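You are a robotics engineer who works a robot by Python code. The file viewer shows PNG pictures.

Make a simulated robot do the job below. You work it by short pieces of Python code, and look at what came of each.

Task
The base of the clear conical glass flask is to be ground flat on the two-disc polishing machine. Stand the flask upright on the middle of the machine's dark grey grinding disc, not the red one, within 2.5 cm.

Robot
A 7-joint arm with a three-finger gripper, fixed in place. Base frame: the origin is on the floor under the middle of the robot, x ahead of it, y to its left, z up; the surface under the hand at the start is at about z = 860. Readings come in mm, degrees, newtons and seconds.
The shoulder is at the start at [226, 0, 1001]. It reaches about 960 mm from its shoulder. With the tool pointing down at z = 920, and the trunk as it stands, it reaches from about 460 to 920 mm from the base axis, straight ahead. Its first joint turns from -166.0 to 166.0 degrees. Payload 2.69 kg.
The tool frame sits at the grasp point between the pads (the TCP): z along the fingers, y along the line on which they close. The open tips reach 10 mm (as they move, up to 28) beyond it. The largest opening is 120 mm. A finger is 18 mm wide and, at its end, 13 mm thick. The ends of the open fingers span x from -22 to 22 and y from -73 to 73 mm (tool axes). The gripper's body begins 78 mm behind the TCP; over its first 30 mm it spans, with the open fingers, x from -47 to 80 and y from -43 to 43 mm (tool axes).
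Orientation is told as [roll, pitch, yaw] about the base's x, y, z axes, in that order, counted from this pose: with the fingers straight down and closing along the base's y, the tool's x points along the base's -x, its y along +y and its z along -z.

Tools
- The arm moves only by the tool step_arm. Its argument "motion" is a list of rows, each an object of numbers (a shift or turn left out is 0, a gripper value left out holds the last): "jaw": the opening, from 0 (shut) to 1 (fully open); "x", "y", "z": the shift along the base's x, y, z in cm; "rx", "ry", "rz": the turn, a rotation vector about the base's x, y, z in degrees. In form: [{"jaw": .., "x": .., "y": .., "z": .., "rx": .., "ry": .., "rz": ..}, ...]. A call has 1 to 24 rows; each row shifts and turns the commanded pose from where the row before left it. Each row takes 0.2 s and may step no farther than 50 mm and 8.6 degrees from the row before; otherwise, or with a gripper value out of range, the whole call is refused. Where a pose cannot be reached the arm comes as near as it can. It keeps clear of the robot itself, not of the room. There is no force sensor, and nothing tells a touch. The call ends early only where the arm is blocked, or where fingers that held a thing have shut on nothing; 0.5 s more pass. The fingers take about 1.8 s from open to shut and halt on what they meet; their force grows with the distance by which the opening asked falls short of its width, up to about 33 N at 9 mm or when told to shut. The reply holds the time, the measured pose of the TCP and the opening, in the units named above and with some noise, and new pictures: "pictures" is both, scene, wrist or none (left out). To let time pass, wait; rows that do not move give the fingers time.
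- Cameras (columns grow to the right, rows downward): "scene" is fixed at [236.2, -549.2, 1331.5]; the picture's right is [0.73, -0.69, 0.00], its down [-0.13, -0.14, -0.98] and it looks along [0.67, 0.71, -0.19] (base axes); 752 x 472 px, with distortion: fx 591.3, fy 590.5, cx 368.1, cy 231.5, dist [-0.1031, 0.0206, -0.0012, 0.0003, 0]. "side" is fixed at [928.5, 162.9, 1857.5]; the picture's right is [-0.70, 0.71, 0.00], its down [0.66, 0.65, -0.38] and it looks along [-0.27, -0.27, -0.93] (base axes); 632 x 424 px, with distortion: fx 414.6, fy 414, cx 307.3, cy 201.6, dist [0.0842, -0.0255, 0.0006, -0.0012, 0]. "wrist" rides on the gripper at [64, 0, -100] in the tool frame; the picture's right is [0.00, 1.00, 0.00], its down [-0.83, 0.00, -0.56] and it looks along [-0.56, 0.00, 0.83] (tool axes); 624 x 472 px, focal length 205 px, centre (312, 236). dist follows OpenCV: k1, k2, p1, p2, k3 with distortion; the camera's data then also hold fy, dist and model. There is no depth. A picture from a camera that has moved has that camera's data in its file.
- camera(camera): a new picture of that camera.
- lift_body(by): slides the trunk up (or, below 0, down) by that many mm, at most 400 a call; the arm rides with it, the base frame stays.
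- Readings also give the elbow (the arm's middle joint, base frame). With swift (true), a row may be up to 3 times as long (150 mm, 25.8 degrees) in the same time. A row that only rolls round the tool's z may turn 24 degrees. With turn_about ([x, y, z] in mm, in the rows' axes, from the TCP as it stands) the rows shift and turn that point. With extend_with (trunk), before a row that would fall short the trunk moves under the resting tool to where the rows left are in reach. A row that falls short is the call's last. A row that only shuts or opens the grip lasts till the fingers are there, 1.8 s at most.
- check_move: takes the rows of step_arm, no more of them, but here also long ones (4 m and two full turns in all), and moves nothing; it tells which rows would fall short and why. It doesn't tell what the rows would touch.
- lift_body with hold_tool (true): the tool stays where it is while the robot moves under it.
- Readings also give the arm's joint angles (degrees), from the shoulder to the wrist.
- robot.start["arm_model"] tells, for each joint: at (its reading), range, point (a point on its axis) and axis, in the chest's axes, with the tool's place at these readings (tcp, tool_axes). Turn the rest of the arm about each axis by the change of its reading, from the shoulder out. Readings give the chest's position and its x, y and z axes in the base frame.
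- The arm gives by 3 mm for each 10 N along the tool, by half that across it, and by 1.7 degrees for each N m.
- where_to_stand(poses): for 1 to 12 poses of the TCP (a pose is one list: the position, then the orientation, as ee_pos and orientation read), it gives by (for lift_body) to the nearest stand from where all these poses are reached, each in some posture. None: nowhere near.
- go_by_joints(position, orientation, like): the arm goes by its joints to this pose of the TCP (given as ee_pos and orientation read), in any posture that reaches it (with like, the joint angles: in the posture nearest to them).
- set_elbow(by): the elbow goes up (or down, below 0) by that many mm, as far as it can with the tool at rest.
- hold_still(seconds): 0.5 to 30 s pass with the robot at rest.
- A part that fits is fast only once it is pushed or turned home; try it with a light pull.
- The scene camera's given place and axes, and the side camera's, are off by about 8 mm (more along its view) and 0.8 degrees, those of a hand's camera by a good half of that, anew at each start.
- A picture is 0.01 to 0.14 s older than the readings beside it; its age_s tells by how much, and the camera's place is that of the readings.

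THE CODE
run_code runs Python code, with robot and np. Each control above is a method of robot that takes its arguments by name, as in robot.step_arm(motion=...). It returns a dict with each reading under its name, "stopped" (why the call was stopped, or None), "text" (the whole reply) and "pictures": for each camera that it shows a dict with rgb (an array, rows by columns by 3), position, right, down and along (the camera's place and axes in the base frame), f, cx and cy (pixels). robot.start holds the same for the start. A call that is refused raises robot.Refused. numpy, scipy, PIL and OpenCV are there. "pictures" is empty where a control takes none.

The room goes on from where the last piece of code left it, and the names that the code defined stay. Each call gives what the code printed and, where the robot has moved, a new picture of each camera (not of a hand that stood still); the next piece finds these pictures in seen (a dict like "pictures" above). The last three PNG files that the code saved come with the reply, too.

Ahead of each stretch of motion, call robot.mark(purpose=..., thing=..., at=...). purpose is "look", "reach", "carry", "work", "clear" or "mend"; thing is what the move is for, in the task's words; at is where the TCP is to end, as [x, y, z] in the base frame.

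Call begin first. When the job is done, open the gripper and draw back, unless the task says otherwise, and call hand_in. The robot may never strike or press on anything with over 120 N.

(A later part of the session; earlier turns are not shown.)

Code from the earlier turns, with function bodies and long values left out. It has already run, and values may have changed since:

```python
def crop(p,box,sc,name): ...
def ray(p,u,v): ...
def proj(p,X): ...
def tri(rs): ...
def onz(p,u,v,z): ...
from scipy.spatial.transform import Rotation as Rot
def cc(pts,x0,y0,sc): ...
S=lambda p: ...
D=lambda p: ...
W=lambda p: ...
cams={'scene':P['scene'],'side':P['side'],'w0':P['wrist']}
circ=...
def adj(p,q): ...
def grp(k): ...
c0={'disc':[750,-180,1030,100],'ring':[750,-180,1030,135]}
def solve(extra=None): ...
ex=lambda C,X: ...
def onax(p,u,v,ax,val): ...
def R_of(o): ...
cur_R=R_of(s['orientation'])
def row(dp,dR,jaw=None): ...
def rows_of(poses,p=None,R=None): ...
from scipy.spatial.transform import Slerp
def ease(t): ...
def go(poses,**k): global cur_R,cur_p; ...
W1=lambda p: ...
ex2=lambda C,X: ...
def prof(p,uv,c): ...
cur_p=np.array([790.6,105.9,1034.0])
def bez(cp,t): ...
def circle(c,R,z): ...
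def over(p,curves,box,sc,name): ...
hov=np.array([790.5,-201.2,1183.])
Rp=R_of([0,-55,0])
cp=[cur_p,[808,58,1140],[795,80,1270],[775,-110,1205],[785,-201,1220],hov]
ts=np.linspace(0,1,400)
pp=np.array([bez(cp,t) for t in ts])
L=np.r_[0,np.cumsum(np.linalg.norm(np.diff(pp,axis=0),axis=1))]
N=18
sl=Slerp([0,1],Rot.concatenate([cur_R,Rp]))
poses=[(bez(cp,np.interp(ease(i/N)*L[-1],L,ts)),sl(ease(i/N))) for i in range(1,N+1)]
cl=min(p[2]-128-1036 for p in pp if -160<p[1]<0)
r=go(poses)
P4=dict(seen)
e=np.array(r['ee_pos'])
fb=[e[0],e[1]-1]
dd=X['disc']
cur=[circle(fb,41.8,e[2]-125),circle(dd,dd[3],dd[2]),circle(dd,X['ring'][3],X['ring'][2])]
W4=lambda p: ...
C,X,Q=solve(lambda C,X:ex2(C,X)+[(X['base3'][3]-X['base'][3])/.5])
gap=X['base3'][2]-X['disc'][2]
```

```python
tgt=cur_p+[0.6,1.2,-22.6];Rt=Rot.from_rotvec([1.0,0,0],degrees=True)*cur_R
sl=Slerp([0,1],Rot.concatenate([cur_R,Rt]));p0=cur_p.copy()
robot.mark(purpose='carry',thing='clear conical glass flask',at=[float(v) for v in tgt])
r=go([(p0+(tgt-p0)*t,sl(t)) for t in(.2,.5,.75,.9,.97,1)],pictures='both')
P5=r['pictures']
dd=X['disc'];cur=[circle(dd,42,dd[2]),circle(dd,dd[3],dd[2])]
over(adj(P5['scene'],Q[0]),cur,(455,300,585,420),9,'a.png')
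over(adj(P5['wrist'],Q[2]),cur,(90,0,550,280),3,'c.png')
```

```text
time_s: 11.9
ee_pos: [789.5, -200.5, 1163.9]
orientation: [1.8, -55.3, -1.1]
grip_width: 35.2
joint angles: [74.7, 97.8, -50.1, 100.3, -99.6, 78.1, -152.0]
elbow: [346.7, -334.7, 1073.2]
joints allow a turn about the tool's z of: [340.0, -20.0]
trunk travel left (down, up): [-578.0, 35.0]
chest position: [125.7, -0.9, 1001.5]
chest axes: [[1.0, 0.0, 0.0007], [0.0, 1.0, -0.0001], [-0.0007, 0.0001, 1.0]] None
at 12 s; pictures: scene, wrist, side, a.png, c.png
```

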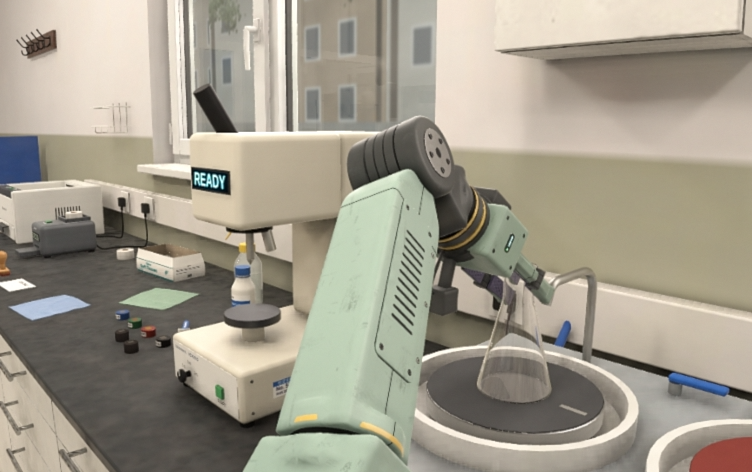

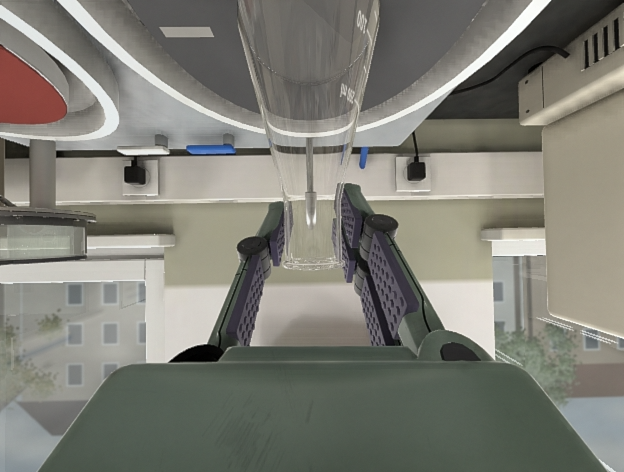

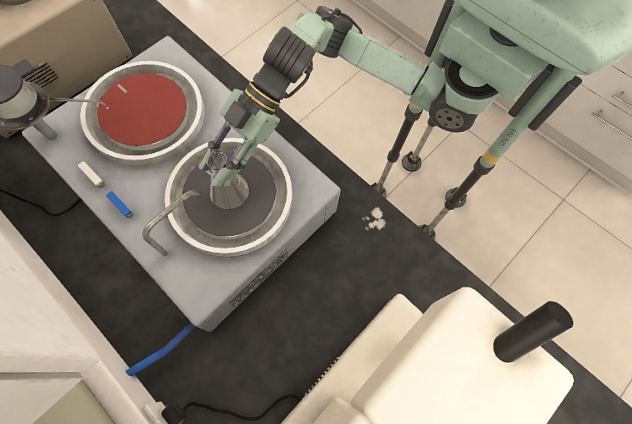

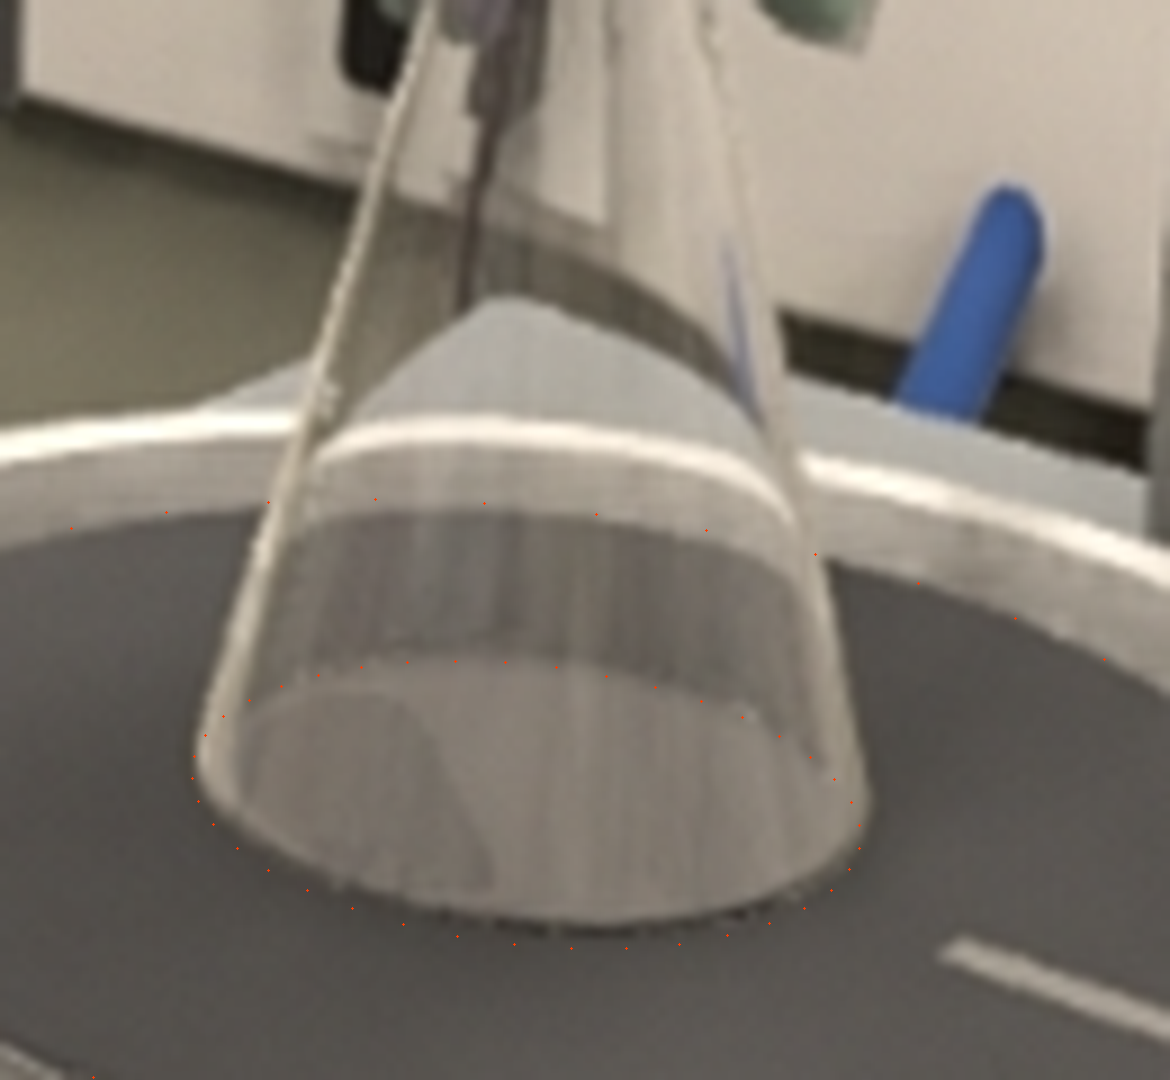

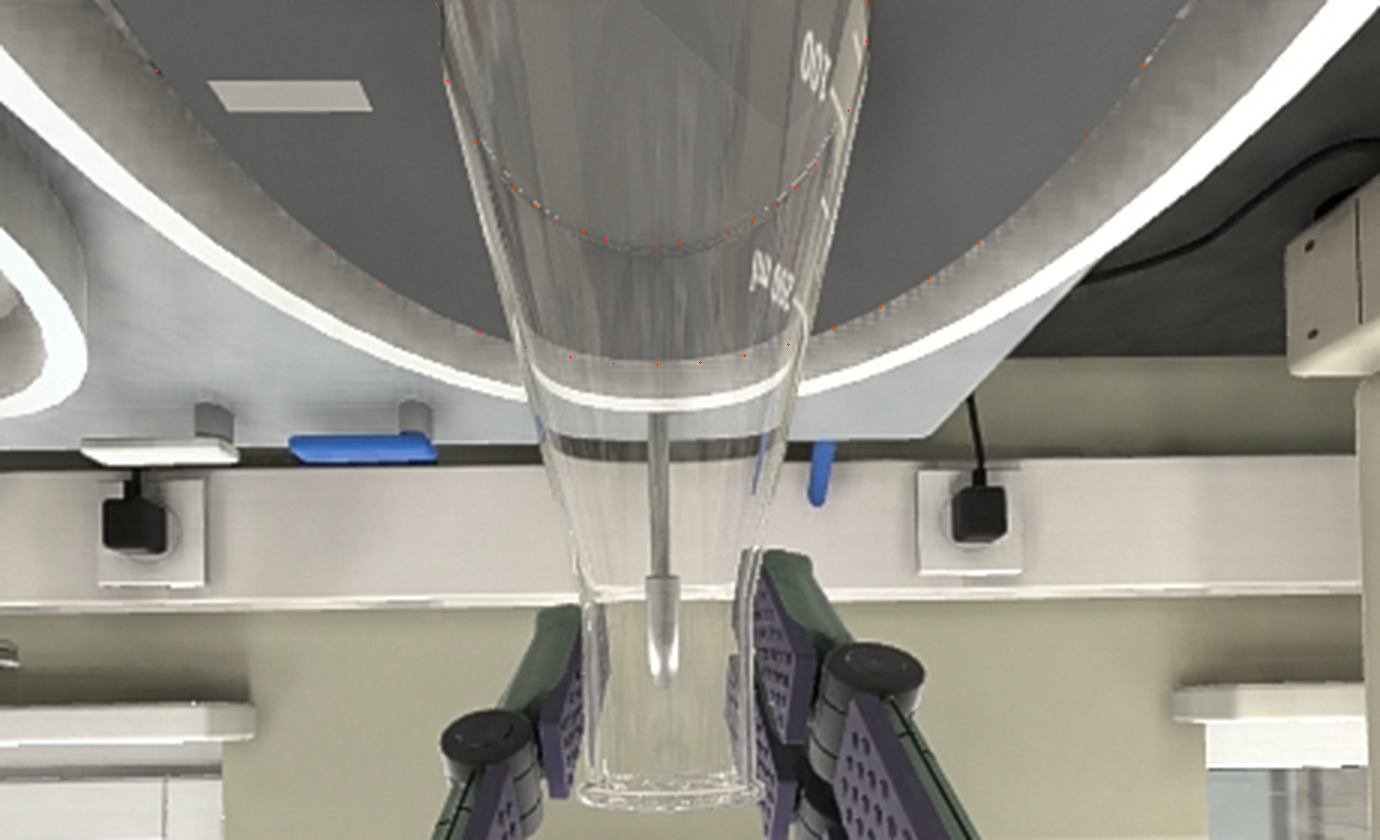

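```python
p0=cur_p+[-0.8,0,3.0];end=p0+[-105,0,85]
poses=[(p0,cur_R,0.3),(p0,cur_R,0.62)]+[(p0+(end-p0)*ease(i/8),cur_R,min(1,0.62+0.38*i/5)) for i in range(1,9)]
print(robot.check_move(motion=rows_of(poses))['text'])
robot.mark(purpose='clear',thing='clear conical glass flask',at=[float(v) for v in end])
r=go(poses)
```

```text
every row is in reach
time_s: 14.8
ee_pos: [683.0, -198.7, 1248.9]
orientation: [1.9, -55.0, -1.2]
grip_width: 119.8
joint angles: [82.9, 103.9, -37.1, 102.3, -87.5, 87.6, -151.6]
elbow: [288.1, -337.4, 1116.0]
joints allow a turn about the tool's z of: [320.0, -20.0]
trunk travel left (down, up): [-578.0, 35.0]
chest position: [126.2, -1.0, 1001.3]
chest axes: [[1.0, 0.0, 0.0], [0.0, 1.0, 0.0], [0.0, 0.0, 1.0]] None
at 15 s; pictures: scene, wrist, side
```

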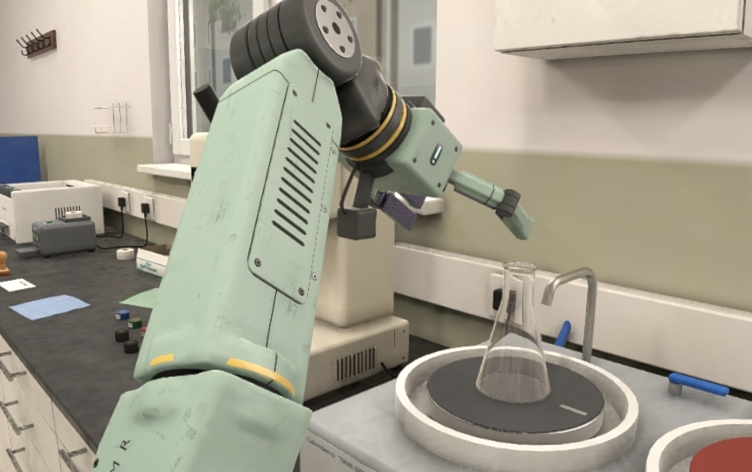

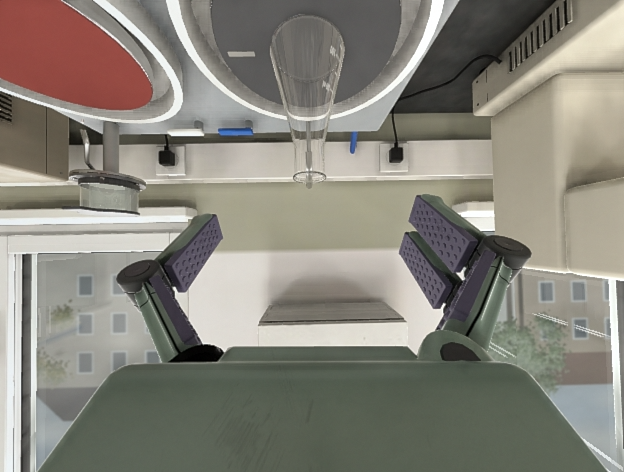

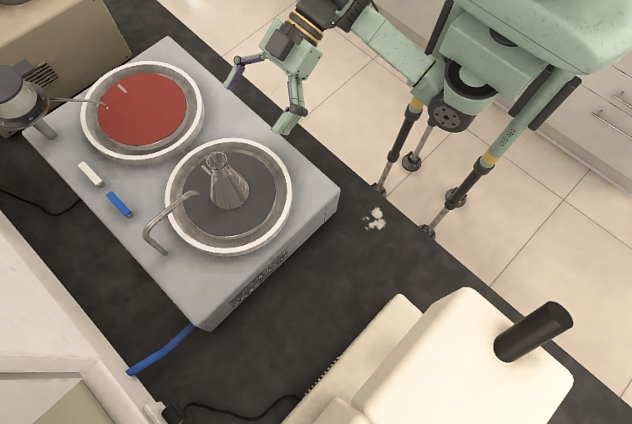

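```python
P6={k:robot.camera(camera=k)['pictures'][k] for k in('scene','side','wrist')}
A={k:adj(P6[k],Q[i]) for i,k in enumerate(('scene','side','wrist'))}
m=tri([ray(A['scene'],519.5,266),ray(A['side'],216,160.5),ray(A['wrist'],309,177)]);print(m,'offset',m[0]-dd[:3])
cur=[circle(dd,42,dd[2]+3),circle(dd,dd[3],dd[2]),circle(dd,18.7,dd[2]+145)]
over(A['scene'],cur,(415,245,615,440),5,'a.png');over(A['side'],cur,(175,130,285,245),9,'b.png')
```

```text
(array([ 789.9, -201.1, 1178.5]), [1.0, 0.9, 0.1]) offset [  0.4   0.5 144.9]
at 15 s; pictures: a.png, b.png
```

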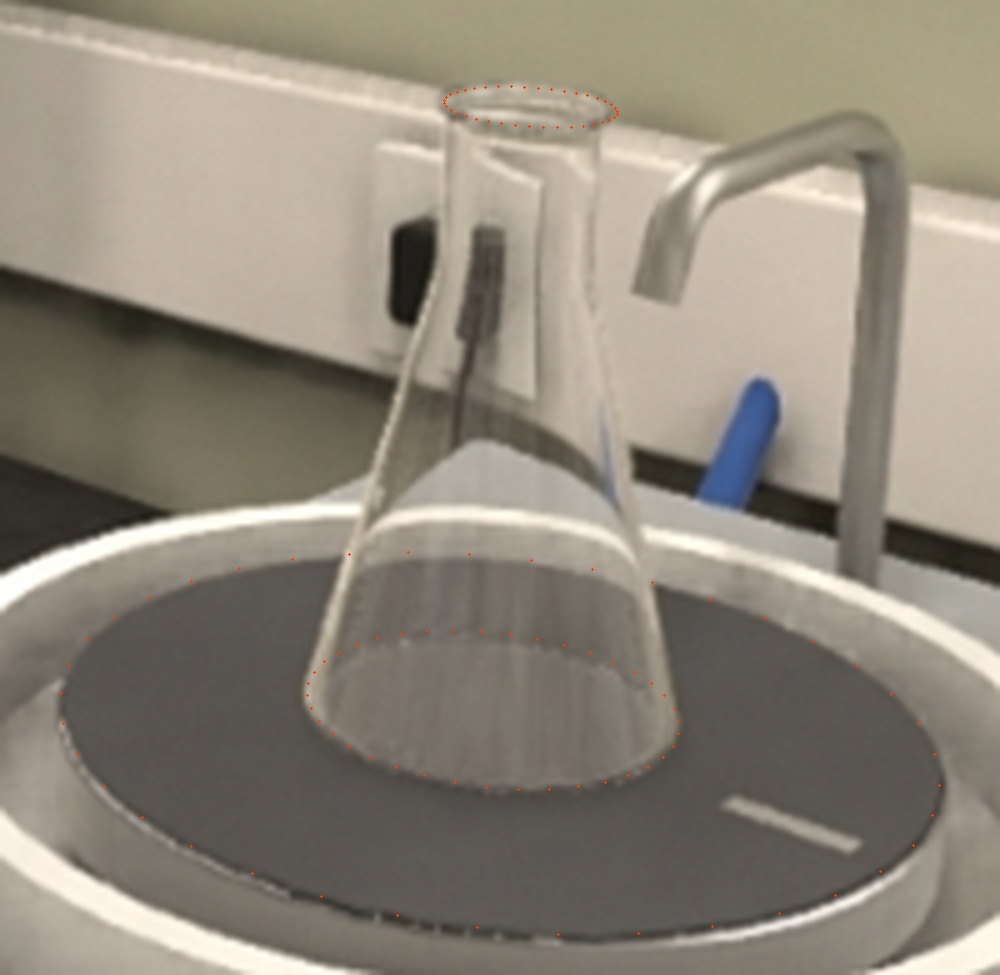

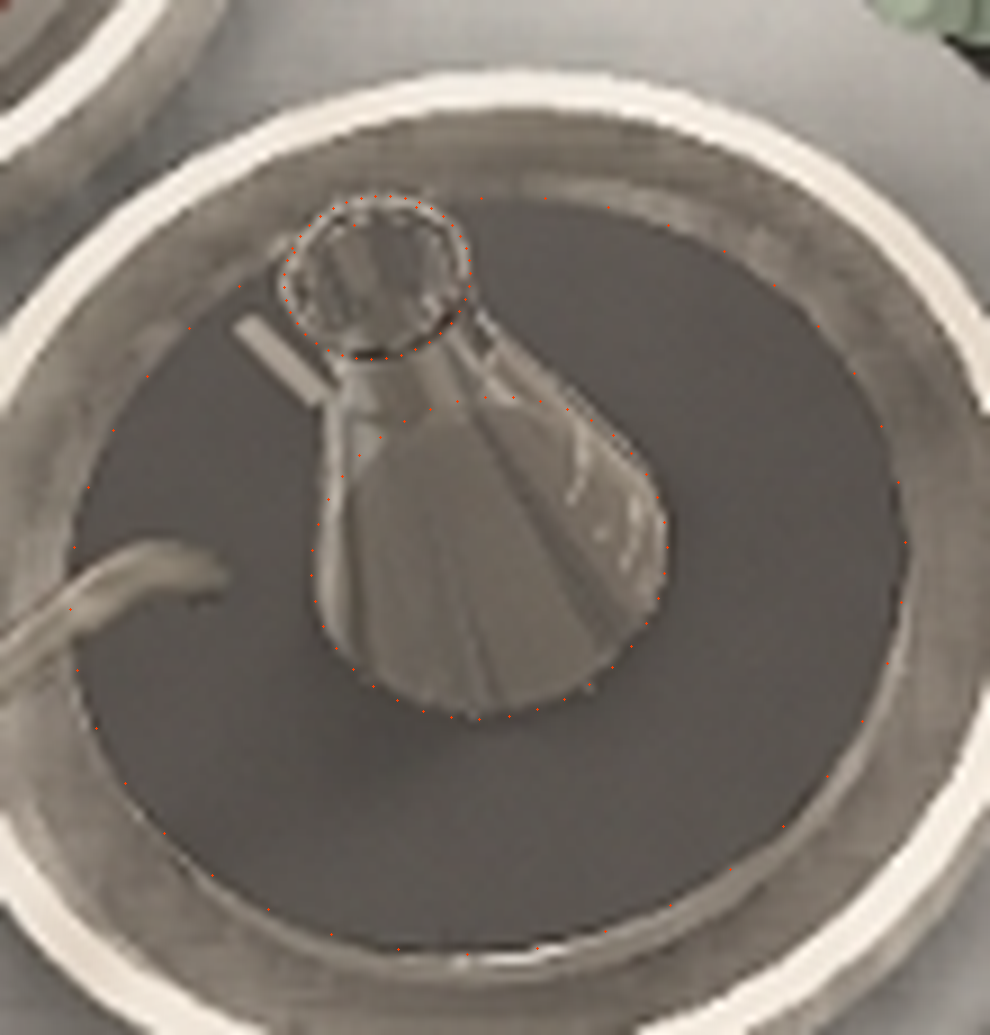

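Request:
hand_in()

```text
Handed in.
```

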